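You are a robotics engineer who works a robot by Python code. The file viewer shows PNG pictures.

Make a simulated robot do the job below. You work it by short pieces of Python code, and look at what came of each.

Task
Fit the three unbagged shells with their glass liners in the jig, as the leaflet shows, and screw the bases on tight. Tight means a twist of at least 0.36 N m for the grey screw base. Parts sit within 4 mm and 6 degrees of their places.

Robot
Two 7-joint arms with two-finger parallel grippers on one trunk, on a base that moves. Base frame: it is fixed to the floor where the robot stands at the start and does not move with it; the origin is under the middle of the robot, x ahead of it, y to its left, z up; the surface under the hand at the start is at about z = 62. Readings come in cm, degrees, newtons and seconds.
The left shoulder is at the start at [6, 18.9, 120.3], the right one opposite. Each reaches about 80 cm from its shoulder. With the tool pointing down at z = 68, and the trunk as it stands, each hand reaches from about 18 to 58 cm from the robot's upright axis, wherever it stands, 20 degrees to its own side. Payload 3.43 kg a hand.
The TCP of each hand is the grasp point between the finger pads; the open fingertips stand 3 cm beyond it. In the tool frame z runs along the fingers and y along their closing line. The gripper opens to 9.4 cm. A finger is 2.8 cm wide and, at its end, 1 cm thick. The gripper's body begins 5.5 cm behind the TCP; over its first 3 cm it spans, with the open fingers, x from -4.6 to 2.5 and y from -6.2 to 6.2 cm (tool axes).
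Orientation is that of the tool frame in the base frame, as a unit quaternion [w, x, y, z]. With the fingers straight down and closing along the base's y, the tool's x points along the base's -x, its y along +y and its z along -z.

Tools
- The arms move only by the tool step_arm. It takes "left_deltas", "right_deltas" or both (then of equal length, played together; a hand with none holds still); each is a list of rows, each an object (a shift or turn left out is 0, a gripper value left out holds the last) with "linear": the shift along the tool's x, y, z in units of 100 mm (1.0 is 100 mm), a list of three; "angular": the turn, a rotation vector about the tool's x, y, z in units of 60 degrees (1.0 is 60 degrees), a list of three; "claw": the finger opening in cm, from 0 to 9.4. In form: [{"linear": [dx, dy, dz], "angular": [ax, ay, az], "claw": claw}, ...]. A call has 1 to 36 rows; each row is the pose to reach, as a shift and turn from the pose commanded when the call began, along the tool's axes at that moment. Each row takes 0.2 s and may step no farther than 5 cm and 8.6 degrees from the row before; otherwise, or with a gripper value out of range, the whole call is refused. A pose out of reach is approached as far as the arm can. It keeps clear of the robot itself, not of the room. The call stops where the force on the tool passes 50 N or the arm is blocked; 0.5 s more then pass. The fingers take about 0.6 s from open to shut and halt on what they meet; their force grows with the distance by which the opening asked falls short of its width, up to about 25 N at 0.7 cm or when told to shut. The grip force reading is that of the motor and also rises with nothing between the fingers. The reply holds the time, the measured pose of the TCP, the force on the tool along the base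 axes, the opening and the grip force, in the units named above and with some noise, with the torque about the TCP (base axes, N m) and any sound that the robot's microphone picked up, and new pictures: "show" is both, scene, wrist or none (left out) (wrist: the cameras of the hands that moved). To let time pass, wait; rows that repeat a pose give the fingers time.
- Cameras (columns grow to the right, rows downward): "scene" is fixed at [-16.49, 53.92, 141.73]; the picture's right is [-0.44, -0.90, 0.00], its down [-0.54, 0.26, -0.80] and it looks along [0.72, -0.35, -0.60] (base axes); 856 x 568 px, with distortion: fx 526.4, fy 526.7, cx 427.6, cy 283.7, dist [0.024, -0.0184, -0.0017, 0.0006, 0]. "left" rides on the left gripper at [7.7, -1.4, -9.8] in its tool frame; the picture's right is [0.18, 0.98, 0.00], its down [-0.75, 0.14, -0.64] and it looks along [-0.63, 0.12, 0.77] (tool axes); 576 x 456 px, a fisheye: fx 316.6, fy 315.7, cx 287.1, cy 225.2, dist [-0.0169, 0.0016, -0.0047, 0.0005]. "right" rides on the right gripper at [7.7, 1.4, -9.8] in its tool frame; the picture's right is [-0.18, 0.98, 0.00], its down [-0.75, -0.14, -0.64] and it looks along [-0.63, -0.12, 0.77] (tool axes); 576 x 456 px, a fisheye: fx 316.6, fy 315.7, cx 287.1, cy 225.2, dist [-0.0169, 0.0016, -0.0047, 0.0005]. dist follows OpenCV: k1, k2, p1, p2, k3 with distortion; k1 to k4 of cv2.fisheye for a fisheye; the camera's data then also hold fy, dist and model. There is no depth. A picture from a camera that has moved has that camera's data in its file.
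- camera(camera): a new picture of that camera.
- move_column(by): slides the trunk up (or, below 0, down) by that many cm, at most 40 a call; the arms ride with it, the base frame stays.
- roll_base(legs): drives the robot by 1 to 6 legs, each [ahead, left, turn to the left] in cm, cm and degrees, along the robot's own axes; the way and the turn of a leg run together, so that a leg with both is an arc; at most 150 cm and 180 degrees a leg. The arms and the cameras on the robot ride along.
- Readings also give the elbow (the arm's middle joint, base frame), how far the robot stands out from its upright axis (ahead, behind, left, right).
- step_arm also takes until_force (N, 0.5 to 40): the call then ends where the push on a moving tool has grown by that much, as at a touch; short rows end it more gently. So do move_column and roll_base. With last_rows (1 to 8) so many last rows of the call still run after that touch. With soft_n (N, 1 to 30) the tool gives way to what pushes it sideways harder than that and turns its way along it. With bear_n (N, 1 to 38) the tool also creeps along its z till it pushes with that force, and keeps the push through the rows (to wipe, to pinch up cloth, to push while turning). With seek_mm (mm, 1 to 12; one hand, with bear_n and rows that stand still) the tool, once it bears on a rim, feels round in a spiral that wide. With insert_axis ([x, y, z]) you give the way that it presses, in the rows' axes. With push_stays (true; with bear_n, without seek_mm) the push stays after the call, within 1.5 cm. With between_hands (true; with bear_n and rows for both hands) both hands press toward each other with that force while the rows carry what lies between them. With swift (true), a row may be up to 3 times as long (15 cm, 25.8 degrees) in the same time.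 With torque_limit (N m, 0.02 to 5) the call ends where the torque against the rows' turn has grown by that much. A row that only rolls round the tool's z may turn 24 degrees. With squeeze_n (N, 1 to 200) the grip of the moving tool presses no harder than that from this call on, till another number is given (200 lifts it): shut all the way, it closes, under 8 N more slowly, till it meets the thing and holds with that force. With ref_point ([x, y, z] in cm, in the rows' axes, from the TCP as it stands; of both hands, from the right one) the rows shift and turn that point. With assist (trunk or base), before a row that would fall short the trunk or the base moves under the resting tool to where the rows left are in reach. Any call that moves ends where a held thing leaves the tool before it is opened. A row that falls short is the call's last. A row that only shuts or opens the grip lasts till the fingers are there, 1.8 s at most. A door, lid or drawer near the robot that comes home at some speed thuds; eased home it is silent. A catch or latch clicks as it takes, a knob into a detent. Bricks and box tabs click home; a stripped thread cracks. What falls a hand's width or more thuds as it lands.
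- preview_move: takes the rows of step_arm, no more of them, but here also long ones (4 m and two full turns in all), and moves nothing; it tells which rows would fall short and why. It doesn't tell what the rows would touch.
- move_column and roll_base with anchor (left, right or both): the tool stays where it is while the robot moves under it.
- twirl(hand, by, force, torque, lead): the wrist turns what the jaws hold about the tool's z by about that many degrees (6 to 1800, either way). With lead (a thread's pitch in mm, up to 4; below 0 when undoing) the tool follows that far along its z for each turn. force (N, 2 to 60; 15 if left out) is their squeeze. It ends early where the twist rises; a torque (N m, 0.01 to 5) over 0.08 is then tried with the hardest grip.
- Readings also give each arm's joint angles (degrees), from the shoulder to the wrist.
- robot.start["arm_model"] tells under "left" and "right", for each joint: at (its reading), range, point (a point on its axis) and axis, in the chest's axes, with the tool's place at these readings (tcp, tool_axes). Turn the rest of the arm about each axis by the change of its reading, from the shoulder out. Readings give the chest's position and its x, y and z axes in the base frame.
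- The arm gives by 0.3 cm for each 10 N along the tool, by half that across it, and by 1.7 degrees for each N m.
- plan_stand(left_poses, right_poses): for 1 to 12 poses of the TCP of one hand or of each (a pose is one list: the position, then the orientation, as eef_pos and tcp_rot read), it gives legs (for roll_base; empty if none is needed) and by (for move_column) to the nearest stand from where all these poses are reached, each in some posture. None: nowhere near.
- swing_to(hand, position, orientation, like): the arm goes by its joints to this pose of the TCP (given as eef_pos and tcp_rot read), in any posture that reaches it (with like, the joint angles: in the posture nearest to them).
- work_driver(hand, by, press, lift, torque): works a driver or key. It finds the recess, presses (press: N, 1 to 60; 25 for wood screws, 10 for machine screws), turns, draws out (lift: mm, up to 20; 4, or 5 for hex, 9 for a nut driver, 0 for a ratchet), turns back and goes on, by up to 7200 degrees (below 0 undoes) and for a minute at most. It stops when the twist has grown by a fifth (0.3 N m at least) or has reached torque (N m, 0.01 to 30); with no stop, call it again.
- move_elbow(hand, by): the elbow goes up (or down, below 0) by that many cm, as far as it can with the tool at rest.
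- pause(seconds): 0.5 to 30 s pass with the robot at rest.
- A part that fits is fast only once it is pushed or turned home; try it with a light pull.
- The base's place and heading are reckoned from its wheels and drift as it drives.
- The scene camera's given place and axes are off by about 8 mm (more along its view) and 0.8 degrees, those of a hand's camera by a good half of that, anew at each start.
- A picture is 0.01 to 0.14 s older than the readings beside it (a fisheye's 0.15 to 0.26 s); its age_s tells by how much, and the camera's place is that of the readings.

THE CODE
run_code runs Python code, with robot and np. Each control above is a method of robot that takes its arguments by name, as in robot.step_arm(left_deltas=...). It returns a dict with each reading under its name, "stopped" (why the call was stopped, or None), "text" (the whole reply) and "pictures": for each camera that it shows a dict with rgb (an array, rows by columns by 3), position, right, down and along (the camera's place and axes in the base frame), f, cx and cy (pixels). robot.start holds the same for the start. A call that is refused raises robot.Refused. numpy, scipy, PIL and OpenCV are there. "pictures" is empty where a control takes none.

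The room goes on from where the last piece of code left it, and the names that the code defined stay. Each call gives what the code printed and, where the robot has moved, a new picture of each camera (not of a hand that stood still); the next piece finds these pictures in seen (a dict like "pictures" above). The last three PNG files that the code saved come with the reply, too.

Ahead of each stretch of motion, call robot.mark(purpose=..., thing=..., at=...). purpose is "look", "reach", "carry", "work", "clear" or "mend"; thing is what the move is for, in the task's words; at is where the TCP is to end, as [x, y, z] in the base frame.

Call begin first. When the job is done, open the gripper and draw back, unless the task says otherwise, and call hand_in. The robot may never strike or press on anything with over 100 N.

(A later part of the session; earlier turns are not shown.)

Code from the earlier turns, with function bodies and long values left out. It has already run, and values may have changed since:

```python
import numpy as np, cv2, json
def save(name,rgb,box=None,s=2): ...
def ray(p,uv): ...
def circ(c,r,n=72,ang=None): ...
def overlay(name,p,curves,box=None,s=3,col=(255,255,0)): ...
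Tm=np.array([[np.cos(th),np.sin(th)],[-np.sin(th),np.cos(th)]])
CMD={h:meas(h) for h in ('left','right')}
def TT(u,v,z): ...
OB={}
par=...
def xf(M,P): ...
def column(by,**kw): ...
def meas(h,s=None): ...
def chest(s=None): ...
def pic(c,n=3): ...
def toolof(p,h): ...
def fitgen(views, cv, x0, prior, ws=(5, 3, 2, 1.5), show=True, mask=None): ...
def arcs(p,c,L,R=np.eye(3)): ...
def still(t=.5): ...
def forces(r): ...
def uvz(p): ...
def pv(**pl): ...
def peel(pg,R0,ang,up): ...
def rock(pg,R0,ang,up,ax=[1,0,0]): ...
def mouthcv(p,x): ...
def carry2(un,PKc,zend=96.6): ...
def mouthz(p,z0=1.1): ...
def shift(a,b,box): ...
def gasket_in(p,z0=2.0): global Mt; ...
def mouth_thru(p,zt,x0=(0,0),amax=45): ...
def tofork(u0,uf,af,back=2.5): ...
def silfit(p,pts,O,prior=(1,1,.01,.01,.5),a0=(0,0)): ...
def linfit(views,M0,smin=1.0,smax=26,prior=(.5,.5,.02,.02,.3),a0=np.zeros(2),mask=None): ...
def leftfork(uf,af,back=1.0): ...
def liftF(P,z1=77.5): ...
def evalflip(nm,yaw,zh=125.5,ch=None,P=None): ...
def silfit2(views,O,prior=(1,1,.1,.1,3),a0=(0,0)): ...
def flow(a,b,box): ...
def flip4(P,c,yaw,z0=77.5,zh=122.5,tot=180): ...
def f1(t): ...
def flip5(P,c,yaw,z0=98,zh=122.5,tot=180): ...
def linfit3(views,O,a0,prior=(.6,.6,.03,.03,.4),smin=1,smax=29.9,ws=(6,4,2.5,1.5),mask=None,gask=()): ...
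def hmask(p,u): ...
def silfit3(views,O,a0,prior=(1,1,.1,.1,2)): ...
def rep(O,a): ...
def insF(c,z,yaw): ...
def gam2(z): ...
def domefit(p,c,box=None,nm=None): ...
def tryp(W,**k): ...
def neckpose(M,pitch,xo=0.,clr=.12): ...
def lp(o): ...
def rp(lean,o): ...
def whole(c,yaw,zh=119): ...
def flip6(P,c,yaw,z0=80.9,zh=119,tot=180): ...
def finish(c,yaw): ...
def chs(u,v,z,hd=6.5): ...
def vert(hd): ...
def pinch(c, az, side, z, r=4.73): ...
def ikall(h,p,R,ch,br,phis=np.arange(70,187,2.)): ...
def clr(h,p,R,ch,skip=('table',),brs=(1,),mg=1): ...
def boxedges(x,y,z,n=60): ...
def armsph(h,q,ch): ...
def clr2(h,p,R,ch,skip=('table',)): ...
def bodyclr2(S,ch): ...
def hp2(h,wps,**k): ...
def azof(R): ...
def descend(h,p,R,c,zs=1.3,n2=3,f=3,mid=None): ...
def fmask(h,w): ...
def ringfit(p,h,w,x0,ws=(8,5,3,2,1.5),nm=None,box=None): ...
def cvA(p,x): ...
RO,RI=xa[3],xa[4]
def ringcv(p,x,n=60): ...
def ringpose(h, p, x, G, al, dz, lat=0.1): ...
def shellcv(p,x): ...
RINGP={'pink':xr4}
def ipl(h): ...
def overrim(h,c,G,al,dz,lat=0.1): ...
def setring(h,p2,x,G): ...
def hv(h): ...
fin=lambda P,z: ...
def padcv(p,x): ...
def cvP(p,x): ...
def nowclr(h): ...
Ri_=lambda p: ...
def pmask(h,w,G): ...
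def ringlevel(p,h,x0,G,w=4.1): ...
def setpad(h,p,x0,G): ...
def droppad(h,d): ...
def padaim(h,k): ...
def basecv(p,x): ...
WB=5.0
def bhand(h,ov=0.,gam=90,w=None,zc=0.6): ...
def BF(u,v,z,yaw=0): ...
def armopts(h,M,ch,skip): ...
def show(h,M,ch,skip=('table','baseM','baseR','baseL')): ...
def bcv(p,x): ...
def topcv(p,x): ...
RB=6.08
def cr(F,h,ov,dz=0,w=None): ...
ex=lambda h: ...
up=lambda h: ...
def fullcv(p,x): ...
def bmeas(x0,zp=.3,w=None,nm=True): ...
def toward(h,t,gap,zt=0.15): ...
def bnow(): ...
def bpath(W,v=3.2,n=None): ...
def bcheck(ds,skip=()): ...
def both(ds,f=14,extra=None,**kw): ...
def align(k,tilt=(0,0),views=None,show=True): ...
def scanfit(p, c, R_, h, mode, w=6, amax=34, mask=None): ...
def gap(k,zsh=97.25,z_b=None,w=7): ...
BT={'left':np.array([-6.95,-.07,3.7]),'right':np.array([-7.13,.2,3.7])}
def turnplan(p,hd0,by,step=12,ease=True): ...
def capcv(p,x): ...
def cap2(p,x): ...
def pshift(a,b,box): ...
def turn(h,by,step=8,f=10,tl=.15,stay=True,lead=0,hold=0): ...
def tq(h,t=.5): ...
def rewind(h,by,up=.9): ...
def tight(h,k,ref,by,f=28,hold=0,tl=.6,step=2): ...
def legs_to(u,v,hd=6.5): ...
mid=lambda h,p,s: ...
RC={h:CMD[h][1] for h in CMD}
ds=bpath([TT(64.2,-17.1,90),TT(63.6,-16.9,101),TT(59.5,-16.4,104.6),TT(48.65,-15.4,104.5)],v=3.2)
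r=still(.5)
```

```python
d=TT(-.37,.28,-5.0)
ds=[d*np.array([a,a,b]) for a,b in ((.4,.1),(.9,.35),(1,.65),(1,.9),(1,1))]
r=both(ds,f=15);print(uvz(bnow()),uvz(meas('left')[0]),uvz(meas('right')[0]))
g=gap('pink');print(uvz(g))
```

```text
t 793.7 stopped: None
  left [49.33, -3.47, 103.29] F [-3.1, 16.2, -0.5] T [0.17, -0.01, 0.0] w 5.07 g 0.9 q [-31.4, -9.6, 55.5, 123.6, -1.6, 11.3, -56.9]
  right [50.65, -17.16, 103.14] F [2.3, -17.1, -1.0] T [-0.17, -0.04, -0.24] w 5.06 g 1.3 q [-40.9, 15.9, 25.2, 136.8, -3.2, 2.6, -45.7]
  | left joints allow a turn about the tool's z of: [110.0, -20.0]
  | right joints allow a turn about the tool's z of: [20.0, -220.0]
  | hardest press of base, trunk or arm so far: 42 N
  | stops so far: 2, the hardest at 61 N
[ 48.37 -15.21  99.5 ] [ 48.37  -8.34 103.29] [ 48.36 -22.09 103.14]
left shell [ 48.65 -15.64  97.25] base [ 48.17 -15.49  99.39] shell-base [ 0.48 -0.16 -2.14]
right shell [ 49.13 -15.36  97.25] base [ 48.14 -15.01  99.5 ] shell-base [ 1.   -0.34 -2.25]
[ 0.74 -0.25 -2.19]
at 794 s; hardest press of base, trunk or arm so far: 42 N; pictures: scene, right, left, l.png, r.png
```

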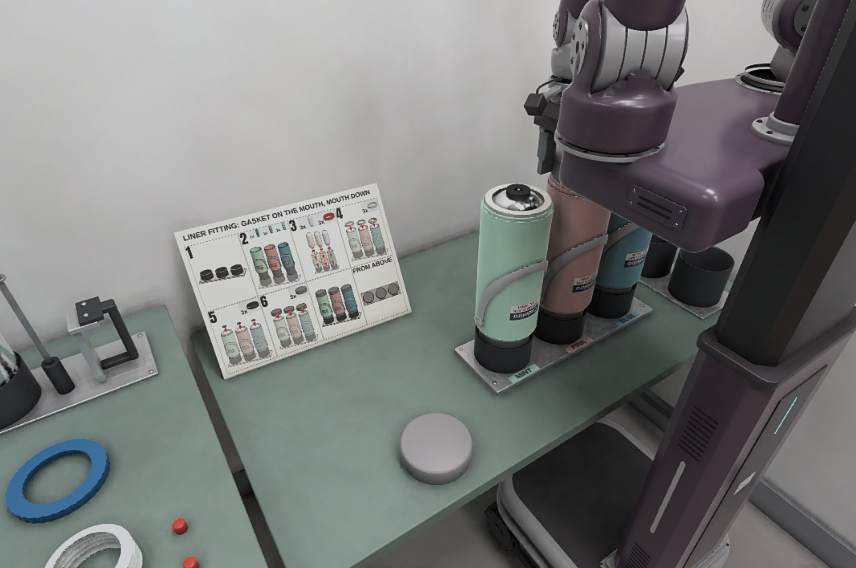

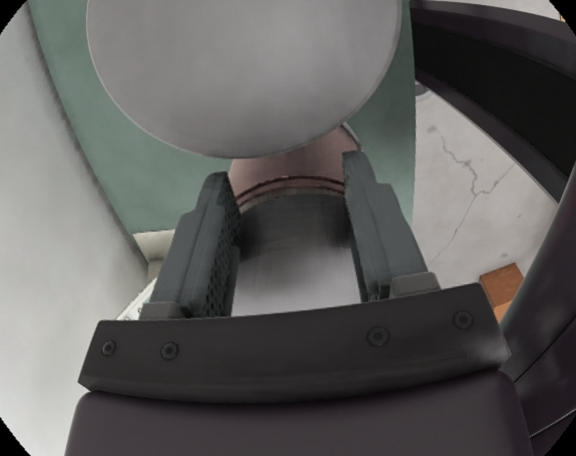

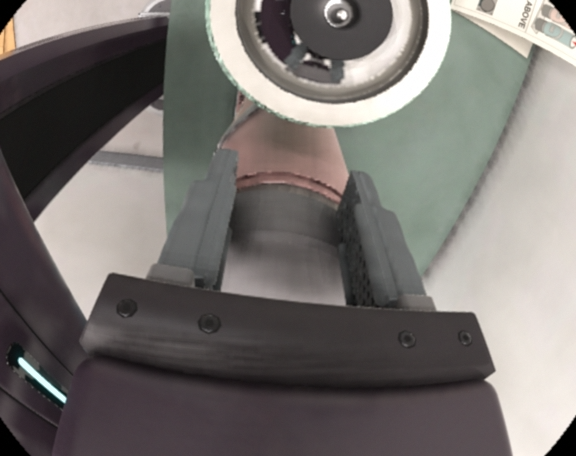

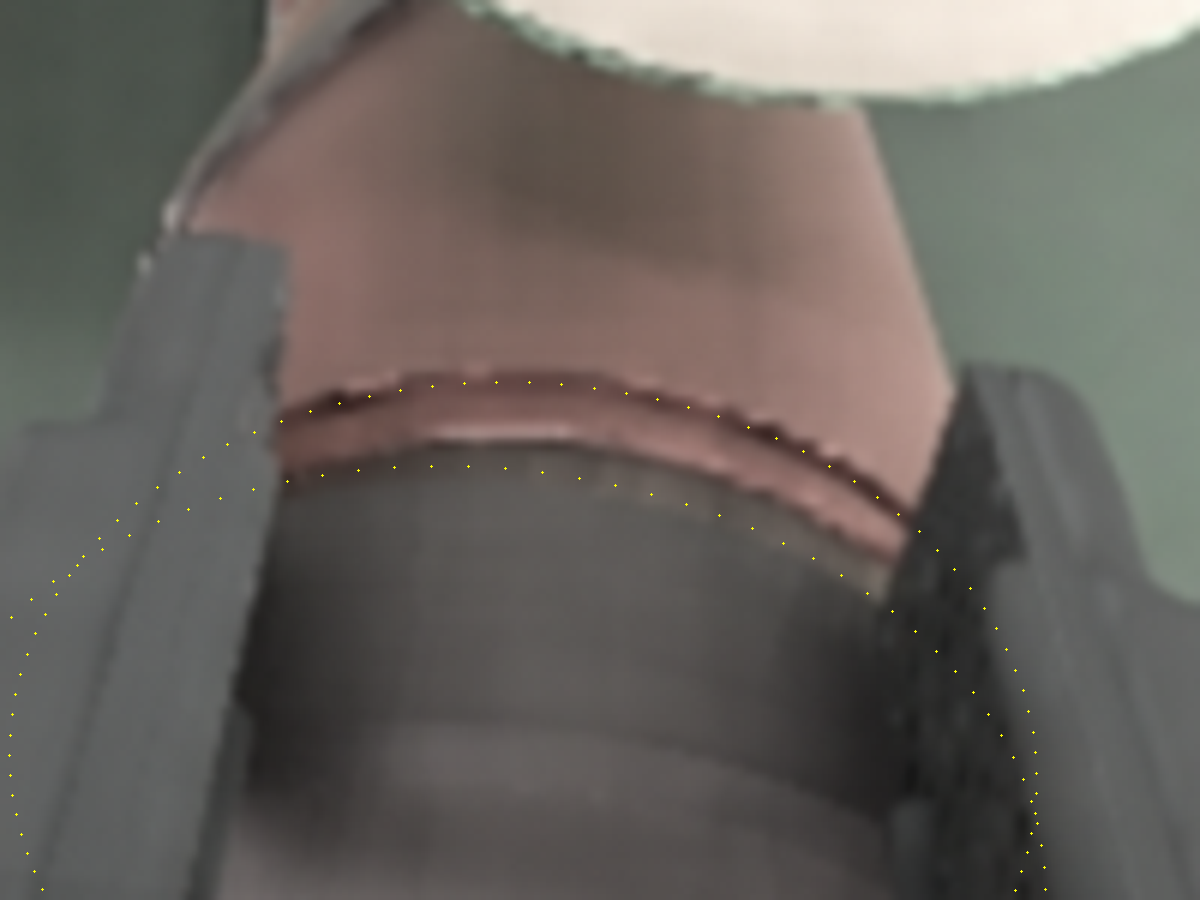

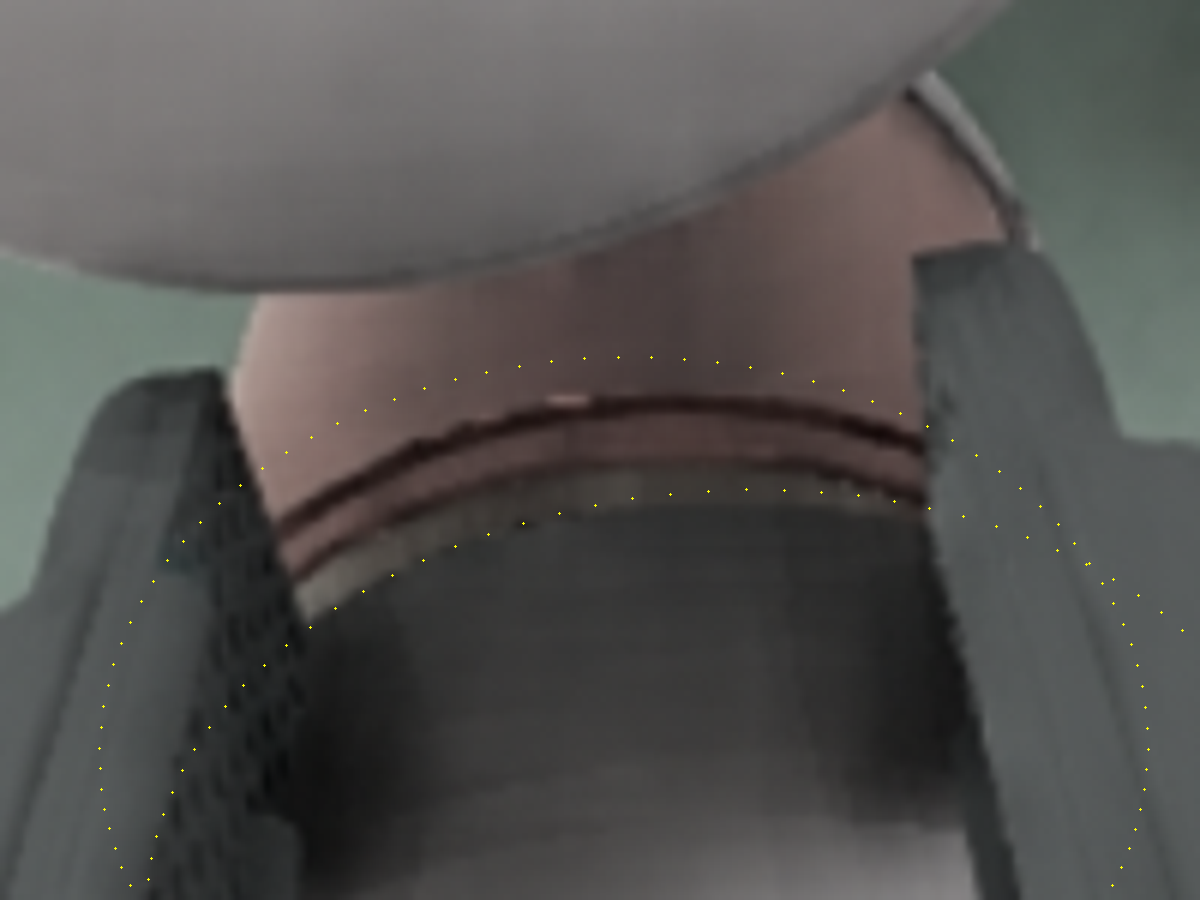

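```python
V={h:pic(h,8) for h in ('left','right')}
for h,p in V.items():
    M=toolof(p,h);fm=fmask(h,WB-.1)
    x0=TT(48.3,-15.55,97.25) if h=='left' else TT(48.3,-14.8,97.25)
    s,ps_=scanfit(p,x0,5.95,h,'dark',5,mask=fm);s,ps_=scanfit(p,s,5.95,h,'dark',3,mask=fm);b=xf(M,[BT[h]])[0]
    print(h,'shell',uvz(s),'base',uvz(b),uvz(s-b));overlay(h[0]+'.png',p,[circ(s,5.95,120),circ(b,RB,120)],(190,130,390,280),6)
```

```text
left shell [ 48.65 -15.65  97.25] base [ 48.17 -15.49  99.39] [ 0.47 -0.16 -2.14]
right shell [ 48.78 -14.77  97.25] base [ 48.14 -15.01  99.5 ] [ 0.65  0.24 -2.25]
at 794 s; hardest press of base, trunk or arm so far: 42 N; pictures: l.png, r.png
```

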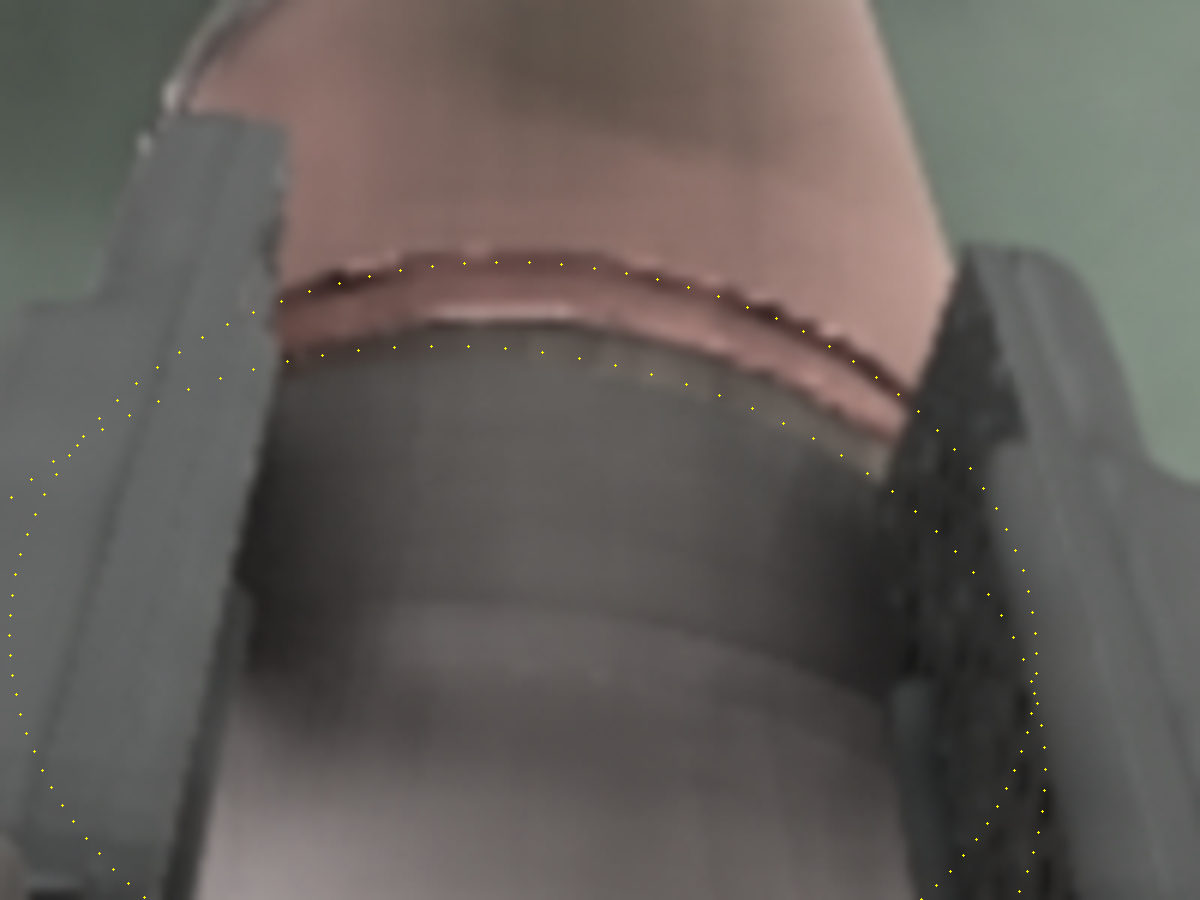

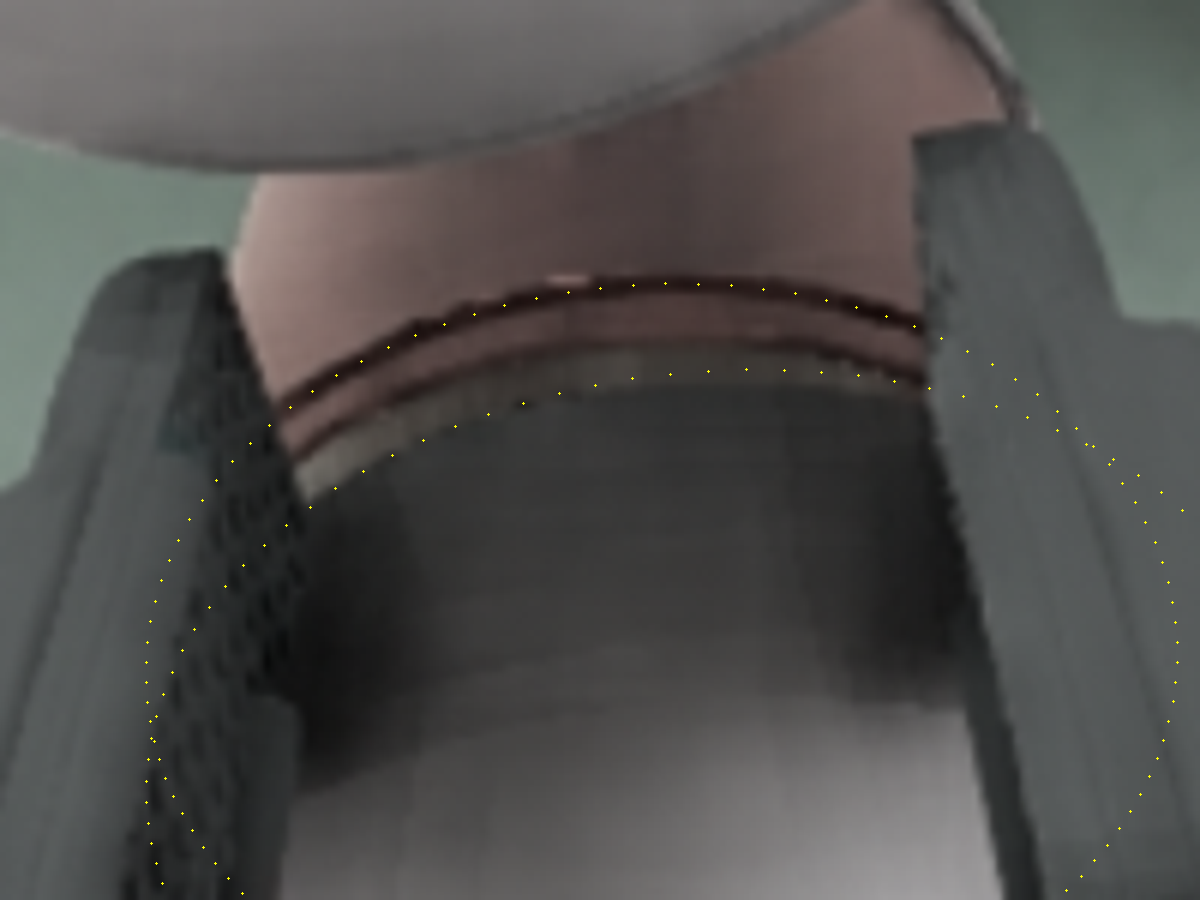

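```python
import types
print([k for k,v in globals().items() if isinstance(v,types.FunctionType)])
print(RO,RI,par)
for h,p in V.items(): save(h[0]+'.png',p['rgb'],(120,0,480,300),4)
```

```text
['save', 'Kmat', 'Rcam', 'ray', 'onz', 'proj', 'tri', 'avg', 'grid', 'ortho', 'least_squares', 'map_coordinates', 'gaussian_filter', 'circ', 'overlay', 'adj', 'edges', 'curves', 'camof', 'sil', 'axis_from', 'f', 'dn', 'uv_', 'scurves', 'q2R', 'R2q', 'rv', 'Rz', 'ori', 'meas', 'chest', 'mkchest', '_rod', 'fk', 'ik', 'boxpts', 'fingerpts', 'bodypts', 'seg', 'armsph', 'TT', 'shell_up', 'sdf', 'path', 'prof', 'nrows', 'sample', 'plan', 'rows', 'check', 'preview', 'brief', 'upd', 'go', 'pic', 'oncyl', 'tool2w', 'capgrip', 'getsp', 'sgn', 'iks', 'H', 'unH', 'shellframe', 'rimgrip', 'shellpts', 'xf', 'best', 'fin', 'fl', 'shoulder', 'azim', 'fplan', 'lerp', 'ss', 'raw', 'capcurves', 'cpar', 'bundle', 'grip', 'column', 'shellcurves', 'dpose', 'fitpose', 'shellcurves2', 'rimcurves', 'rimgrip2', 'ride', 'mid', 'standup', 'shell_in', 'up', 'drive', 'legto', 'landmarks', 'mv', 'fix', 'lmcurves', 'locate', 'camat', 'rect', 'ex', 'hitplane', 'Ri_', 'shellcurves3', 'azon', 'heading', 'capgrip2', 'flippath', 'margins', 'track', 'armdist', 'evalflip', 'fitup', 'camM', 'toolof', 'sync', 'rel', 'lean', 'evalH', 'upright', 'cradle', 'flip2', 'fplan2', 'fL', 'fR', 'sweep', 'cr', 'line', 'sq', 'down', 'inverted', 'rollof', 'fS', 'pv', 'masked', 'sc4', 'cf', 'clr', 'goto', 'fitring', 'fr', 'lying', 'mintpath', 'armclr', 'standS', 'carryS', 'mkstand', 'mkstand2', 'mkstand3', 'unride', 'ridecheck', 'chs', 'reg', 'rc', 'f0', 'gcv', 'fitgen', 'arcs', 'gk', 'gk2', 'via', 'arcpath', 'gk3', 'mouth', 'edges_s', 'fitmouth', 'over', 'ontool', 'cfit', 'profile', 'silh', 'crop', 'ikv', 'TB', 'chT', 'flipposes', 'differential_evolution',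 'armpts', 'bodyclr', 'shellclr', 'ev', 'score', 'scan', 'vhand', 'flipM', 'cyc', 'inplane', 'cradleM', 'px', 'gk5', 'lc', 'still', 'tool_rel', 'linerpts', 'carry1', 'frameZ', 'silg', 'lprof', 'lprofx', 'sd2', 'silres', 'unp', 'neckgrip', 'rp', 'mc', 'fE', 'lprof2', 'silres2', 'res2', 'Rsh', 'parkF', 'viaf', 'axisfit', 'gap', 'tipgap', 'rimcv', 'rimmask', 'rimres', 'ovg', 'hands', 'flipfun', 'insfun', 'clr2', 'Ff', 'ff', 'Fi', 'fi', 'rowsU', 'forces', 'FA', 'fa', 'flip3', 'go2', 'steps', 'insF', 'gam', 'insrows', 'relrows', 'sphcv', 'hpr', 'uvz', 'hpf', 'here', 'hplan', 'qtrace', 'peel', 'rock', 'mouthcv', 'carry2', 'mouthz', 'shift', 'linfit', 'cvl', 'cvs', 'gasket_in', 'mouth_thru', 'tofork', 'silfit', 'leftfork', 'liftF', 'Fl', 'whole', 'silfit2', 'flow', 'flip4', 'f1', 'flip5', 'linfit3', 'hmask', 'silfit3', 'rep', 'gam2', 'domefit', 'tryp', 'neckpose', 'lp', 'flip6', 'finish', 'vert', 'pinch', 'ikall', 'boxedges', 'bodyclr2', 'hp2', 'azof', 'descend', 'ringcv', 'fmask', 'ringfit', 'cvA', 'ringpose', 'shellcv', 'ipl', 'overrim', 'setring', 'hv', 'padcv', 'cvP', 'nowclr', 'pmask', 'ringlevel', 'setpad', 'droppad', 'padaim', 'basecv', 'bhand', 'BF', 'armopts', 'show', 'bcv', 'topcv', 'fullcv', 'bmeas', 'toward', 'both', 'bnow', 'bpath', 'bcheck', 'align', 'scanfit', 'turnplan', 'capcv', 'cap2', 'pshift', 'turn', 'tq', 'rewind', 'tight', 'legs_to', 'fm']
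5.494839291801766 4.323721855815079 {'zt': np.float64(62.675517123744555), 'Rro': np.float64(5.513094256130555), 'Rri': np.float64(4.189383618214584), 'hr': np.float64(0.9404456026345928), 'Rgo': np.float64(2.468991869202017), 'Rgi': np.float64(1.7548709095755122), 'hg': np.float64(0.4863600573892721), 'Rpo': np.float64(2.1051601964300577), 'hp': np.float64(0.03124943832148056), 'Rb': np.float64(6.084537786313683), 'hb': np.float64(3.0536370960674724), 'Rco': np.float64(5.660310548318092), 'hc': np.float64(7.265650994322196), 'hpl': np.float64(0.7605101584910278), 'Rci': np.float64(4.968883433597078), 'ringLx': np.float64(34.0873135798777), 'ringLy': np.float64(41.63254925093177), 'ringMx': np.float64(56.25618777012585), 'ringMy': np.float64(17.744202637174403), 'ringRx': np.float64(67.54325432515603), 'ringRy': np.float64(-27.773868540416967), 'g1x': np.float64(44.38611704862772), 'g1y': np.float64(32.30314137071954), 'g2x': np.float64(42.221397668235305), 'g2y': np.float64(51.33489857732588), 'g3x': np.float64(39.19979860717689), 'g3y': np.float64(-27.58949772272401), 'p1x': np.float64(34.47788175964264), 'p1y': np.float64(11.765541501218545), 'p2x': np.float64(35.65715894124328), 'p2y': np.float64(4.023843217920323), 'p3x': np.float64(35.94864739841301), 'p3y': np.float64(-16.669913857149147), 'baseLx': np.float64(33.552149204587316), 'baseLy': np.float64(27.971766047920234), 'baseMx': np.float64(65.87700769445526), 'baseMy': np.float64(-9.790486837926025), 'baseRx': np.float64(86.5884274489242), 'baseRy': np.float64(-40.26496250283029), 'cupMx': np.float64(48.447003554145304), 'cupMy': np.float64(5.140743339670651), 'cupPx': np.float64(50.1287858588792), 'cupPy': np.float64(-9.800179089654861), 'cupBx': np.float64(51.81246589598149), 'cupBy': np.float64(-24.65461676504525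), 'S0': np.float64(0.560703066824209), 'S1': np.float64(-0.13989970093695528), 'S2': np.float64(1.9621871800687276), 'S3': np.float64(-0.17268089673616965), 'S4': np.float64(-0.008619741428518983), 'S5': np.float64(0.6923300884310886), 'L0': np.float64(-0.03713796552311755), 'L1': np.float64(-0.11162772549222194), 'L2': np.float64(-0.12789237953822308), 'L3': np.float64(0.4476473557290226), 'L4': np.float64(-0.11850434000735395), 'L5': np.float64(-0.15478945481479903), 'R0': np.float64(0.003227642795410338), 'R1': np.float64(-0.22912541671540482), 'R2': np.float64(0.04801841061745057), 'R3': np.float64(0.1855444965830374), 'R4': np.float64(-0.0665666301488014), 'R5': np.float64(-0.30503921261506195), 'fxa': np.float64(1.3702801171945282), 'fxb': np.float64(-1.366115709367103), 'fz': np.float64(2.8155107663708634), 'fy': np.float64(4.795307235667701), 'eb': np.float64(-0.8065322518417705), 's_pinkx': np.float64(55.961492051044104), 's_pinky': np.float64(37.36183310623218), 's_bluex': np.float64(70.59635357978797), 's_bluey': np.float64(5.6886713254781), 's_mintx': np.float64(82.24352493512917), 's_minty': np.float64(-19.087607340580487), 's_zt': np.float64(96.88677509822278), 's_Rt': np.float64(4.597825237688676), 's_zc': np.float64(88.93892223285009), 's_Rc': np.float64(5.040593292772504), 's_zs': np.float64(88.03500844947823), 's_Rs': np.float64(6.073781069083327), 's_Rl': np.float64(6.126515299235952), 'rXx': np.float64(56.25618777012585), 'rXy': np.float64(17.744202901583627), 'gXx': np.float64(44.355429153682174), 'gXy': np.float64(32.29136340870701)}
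at 794 s; hardest press of base, trunk or arm so far: 42 N; pictures: l.png, r.png
```

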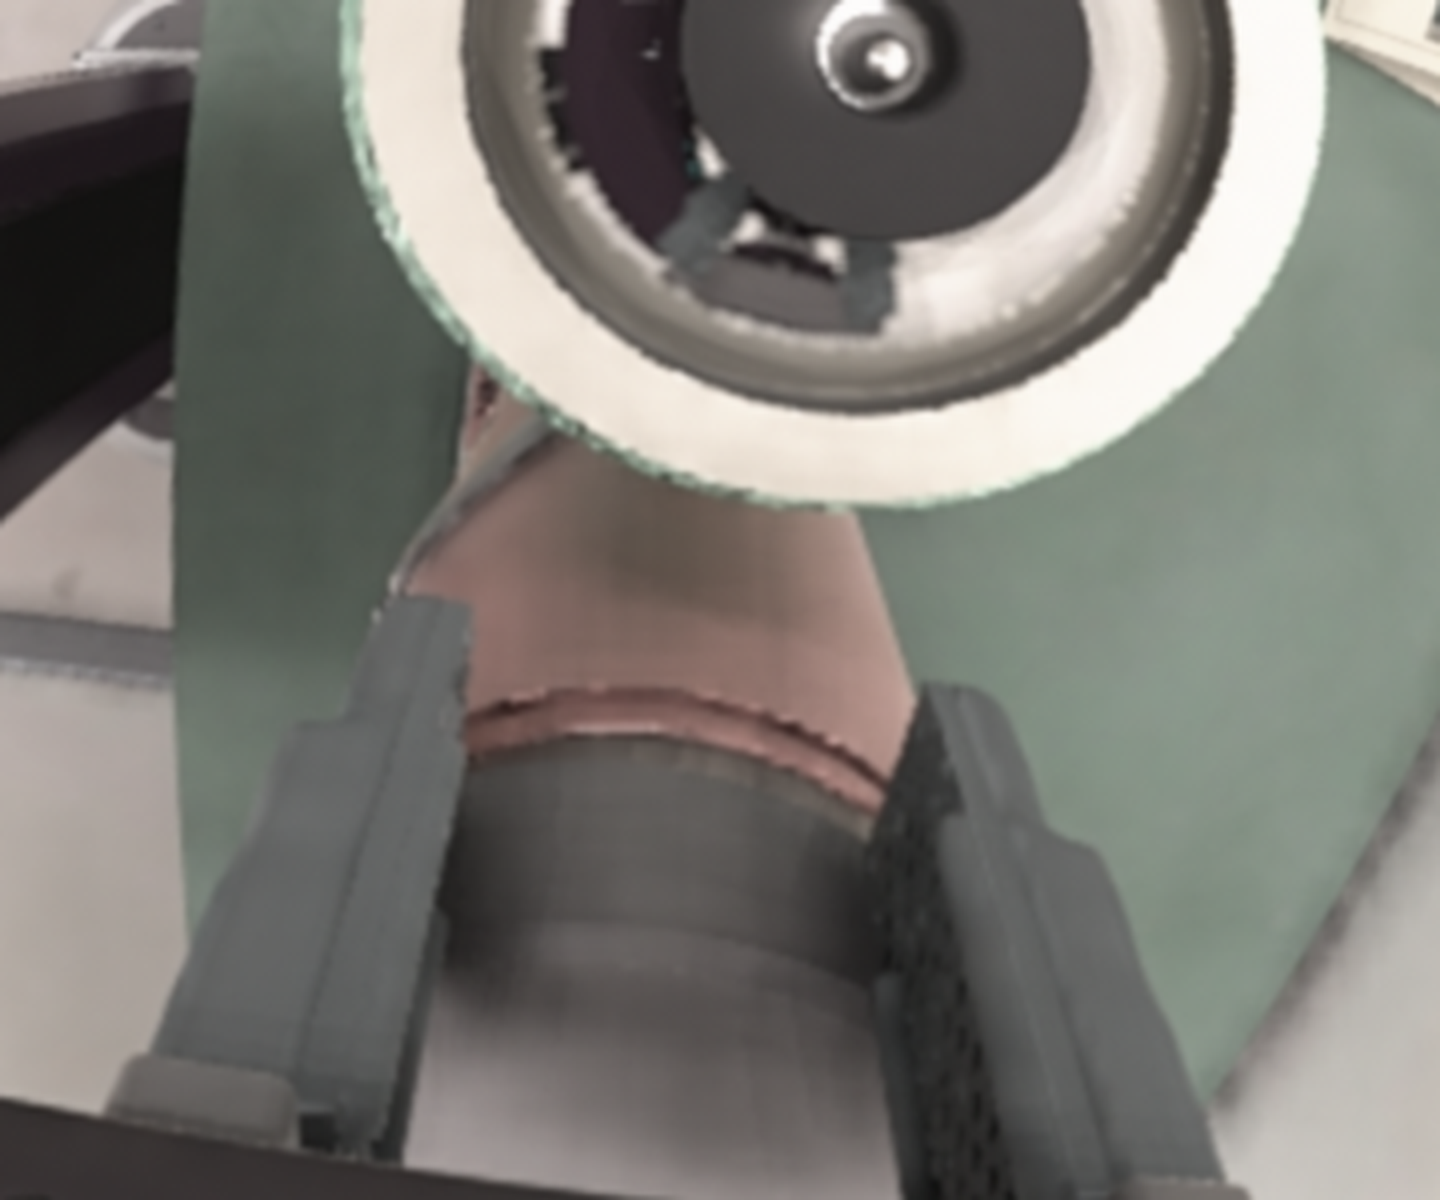

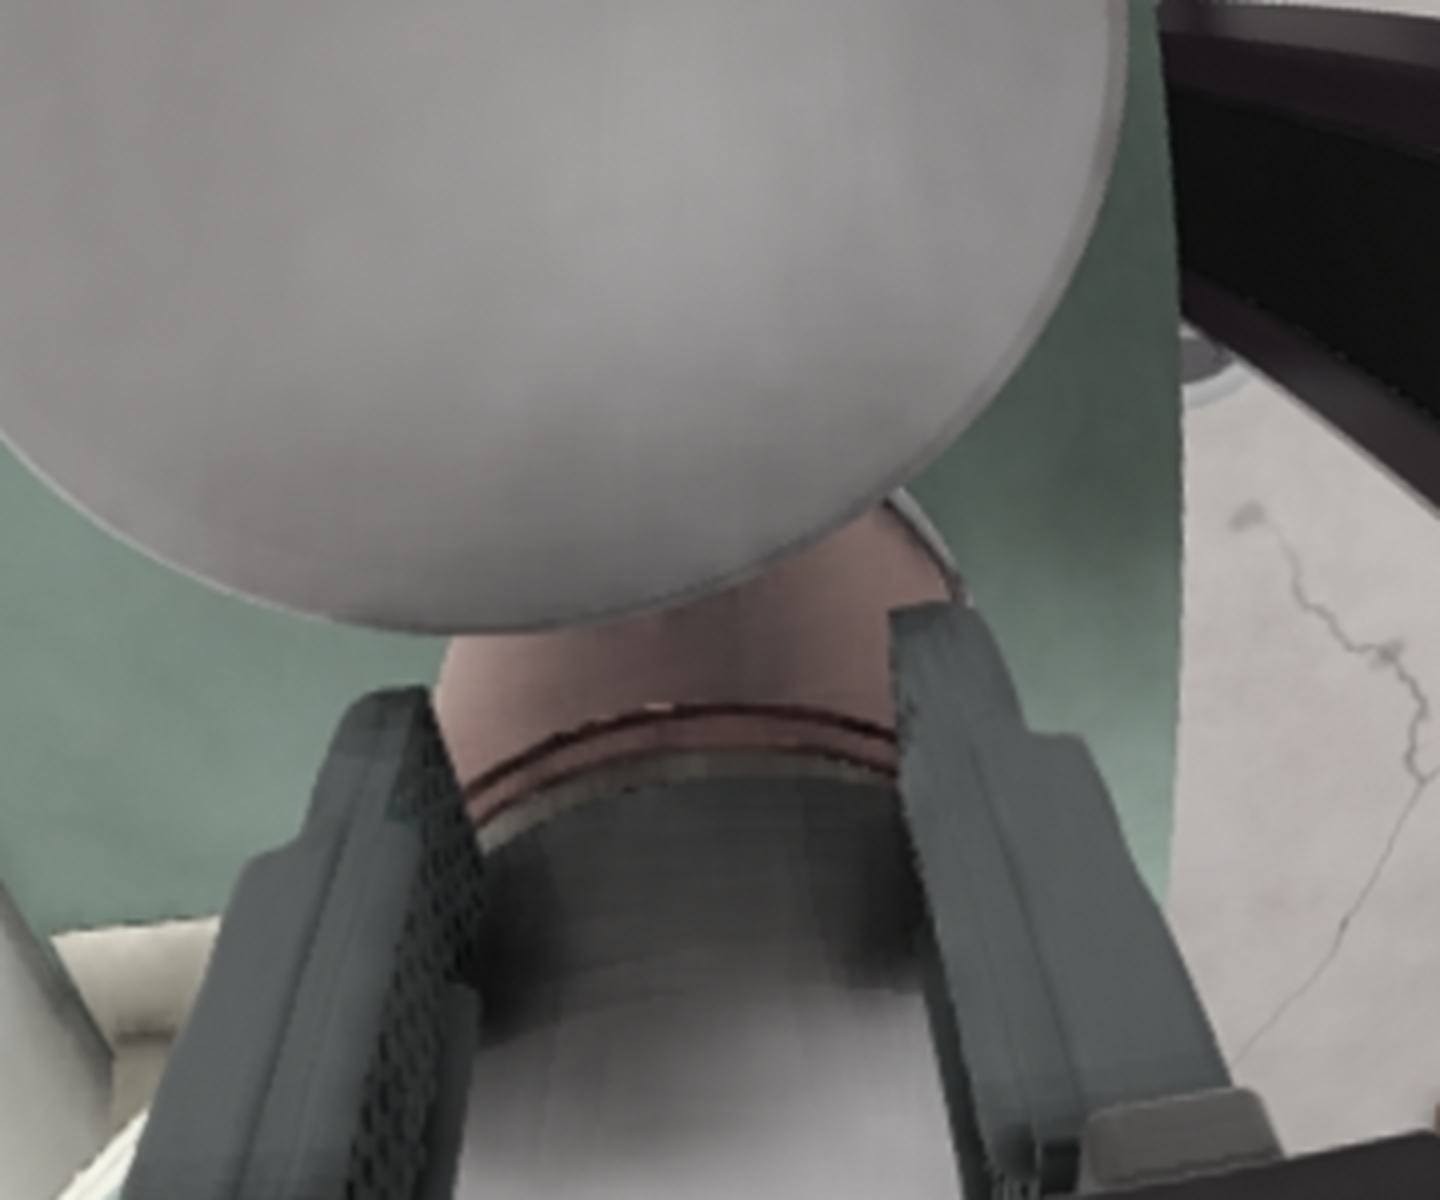

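```python
def tang(p,rowsy,x0,x1,vc,R=6.08):
    G=p['rgb'].astype(float);c=G[...,0]-G[...,1];out=[]
    for y in rowsy:
        s=c[y,x0:x1];lo,hi=np.median(s[:3]),np.median(s[-3:]);m=(lo+hi)/2;i=np.where((s[:-1]-m)*(s[1:]-m)<=0)[0]
        if not len(i): continue
        i=i[0];x=x0+i+(m-s[i])/(s[i+1]-s[i]);d=ray(p,np.array([[x,y]],float)).reshape(-1);o=Tm@p['position'][:2];dd=Tm@d[:2];n=np.array([dd[1],-dd[0]])/np.linalg.norm(dd);n*=np.sign(n[0])
        uc=(n@o-R-n[1]*vc)/n[0];t=(np.array([uc,vc])-o)@dd/(dd@dd);out.append((uc,p['position'][2]+t*d[2]))
    return np.array(out).round(2)
print(tang(V['left'],range(132,172,5),326,356,-15.5))
print(tang(V['right'],range(160,174,2),222,244,-15.05))
p=V['left']
def rc(p,x): return arcs(p,x[:3],[(RO,0,'f',100),(RI,0,'f',100)])
def inpic(p,uv): return (uv[:,1]>3)&(uv[:,1]<140)
def rcf(p,x):
    a=np.radians(np.arange(0,360,6.));X=np.vstack([circ(x[:3],RO,ang=a),circ(x[:3],RI,ang=a)]);T=np.vstack([np.c_[-np.sin(a),np.cos(a),0*a]]*2);return X,T
x=fitgen([p],rcf,RINGP['mint'][:3],[1,1,.3],ws=(8,6,4,3,2,1.5),mask=inpic);print('mint ring',uvz(x),'stored',uvz(RINGP['mint'][:3]),'pink stored',uvz(RINGP['pink'][:3]));overlay('l.png',p,[rcf(p,x)[0]],(120,0,480,300),3)
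p=V['right']
def bcf(p,x):
    a=np.radians(np.arange(0,360,4.));return circ(x[:3],6.03,ang=a),np.c_[-np.sin(a),np.cos(a),0*a]
x=fitgen([p],bcf,TT(48.7,-30.2,100.95),[1,1,.3],ws=(8,6,4,3,2,1.5),mask=lambda p,uv:(uv[:,1]>3)&(uv[:,1]<165));print('blue base',uvz(x),'stored',uvz(RINGP['blue'][:3]));overlay('r.png',p,[bcf(p,x)[0]],(60,0,480,300),3)
```

```text
[[48.61 81.4 ]
 [48.63 82.82]
 [48.62 84.12]
 [48.61 85.33]
 [48.62 86.47]
 [48.61 87.52]
 [48.6  88.52]
 [48.61 89.45]]
[[48.77 88.27]
 [48.76 88.64]
 [48.76 89.01]
 [48.75 89.37]
 [48.75 89.73]
 [48.73 90.07]
 [48.72 90.4 ]]
fit [48.44  5.08 98.63] cost 0.35 71
mint ring [48.7  -0.43 98.63] stored [48.49 -0.06 98.78] pink stored [ 48.46 -15.44  98.8 ]
fit [ 51.82 -24.48 101.15] cost 0.14 48
blue base [ 48.71 -30.19 101.15] stored [ 48.7  -30.44  98.93]
at 794 s; hardest press of base, trunk or arm so far: 42 N; pictures: l.png, r.png
```

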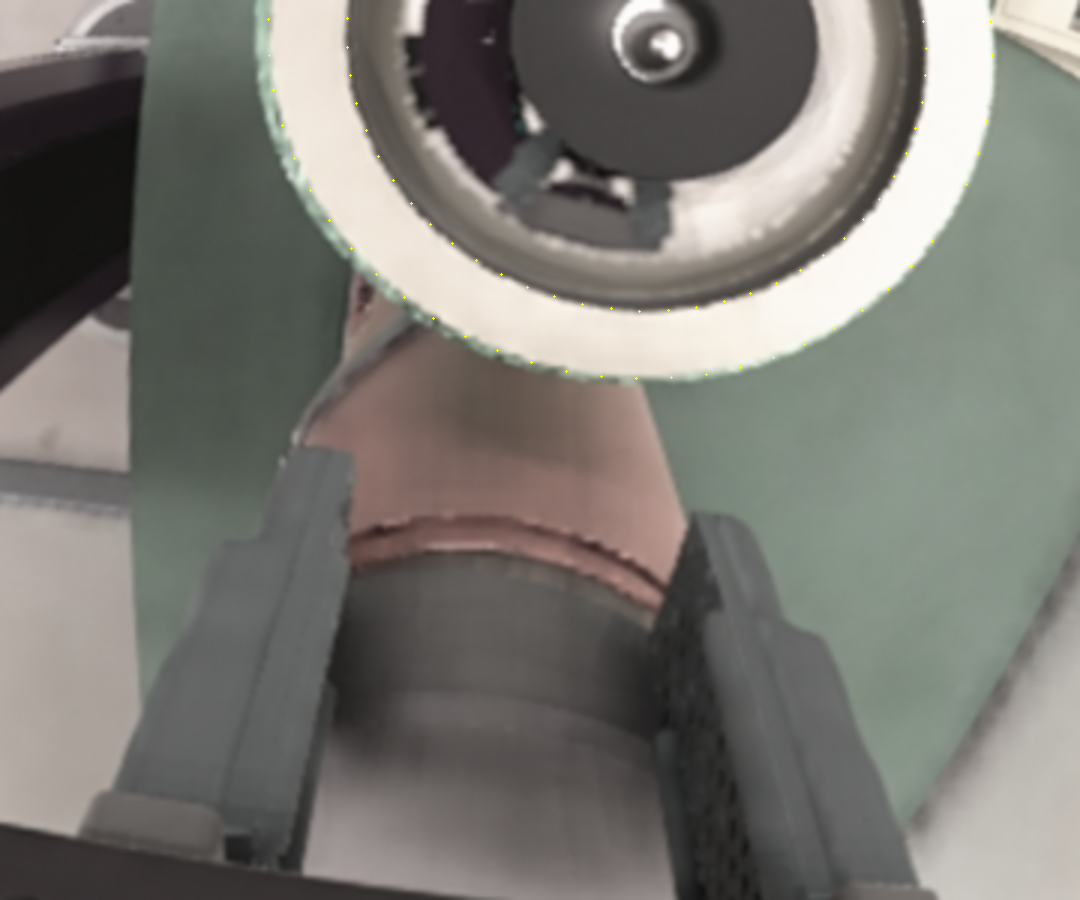

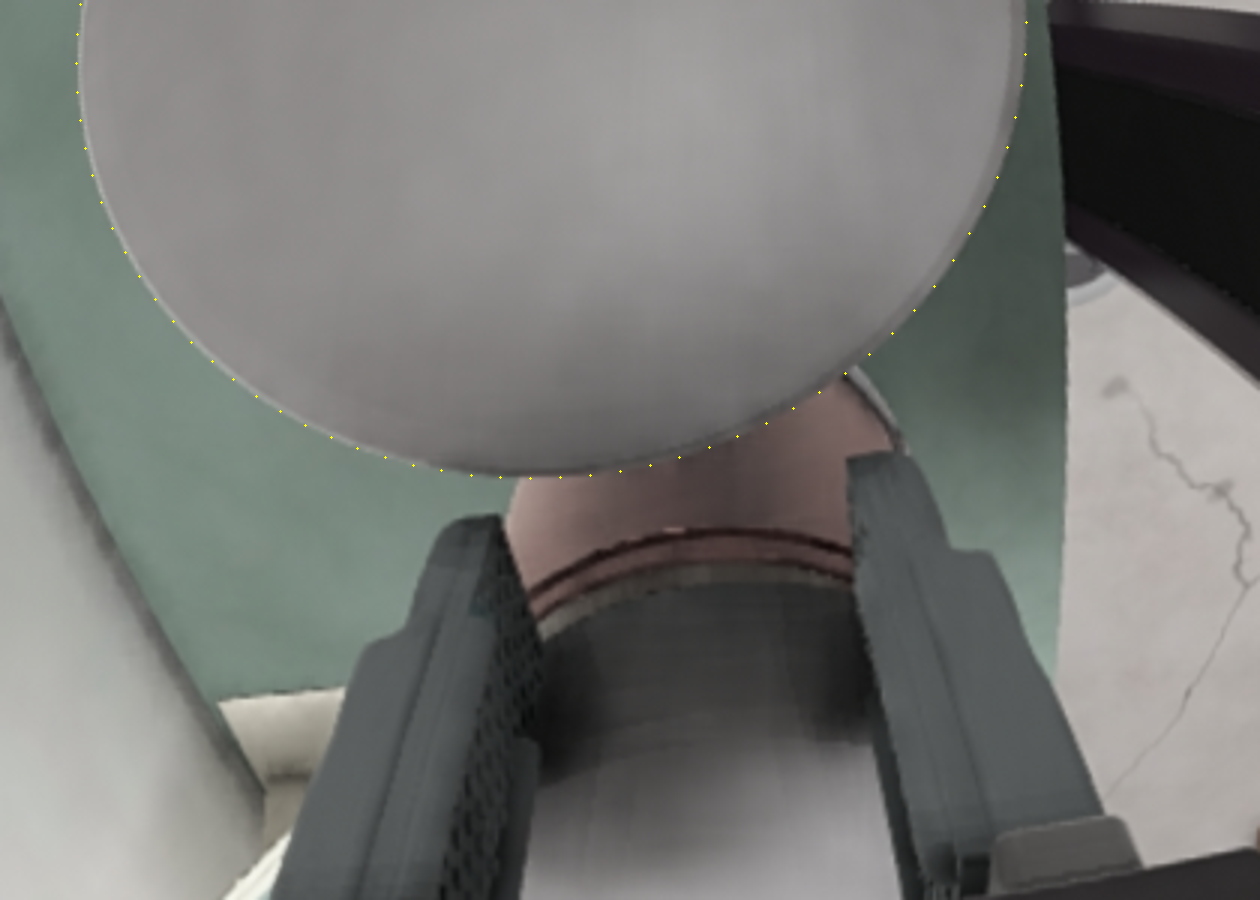

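```python
r=still(.5);forces(r)
def gap2(k,x0,zsh=97.25):
    o={}
    for h in ('left','right'):
        p=pic(h,8);M=toolof(p,h);fm=fmask(h,WB-.1);s,_=scanfit(p,x0[h],5.95,h,'dark',5,mask=fm);s,_=scanfit(p,s,5.95,h,'dark',3,mask=fm);b=xf(M,[BT[h]])[0]
        def bc(p,x): return arcs(p,x[:3],[(RB,0,'n',36)])
        b2=fitgen([p],bc,b,[.3,.3,.03],ws=(3,2,1.5),mask=fmask(h,WB-.3),show=False)
        print(h,'shell',uvz(s),'tool',uvz(M[:3,3]),'base',uvz(b),'fit',uvz(b2),'shell-base',uvz(s-b),uvz(s-b2));o[h]=s-b;V[h]=p;overlay(h[0]+'.png',p,[circ(s,5.95,120),circ(b2,RB,120)],(190,130,390,280),6)
    return (o['left']+o['right'])/2
g=gap2('pink',{'left':TT(48.65,-15.6,97.25),'right':TT(48.75,-14.9,97.25)});print(uvz(g))
print(tang(V['left'],range(132,172,10),326,356,-15.5).T);print(tang(V['right'],range(160,174,4),222,244,-15.05).T)
```

```text
left F uvz [-1.9 16.7 -0. ] T [ 0.2   0.03 -0.05] w 5.07 g 1.4 dev [ 0.01 -0.   -0.01]
right F uvz [  1.2 -16.6  -0.9] T [-0.19 -0.03 -0.25] w 5.06 g 1.2 dev [ 0.02 -0.   -0.01]
left shell [ 48.68 -15.65  97.25] tool [ 48.31  -8.59 103.18] base [ 48.2  -15.48  99.39] fit [ 48.26 -15.29  99.39] shell-base [ 0.49 -0.17 -2.14] [ 0.42 -0.36 -2.14]
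right shell [ 48.83 -14.73  97.25] tool [ 48.31 -22.12 103.27] base [ 48.16 -15.02  99.5 ] fit [ 48.52 -15.26  99.5 ] shell-base [ 0.67  0.29 -2.25] [ 0.31  0.53 -2.25]
[ 0.58  0.06 -2.2 ]
[[48.63 48.66 48.65 48.63]
 [81.39 84.11 86.46 88.51]]
[[48.82 48.79 48.77 48.75]
 [88.25 88.99 89.7  90.38]]
at 794 s; hardest press of base, trunk or arm so far: 42 N; pictures: scene, l.png, r.png
```

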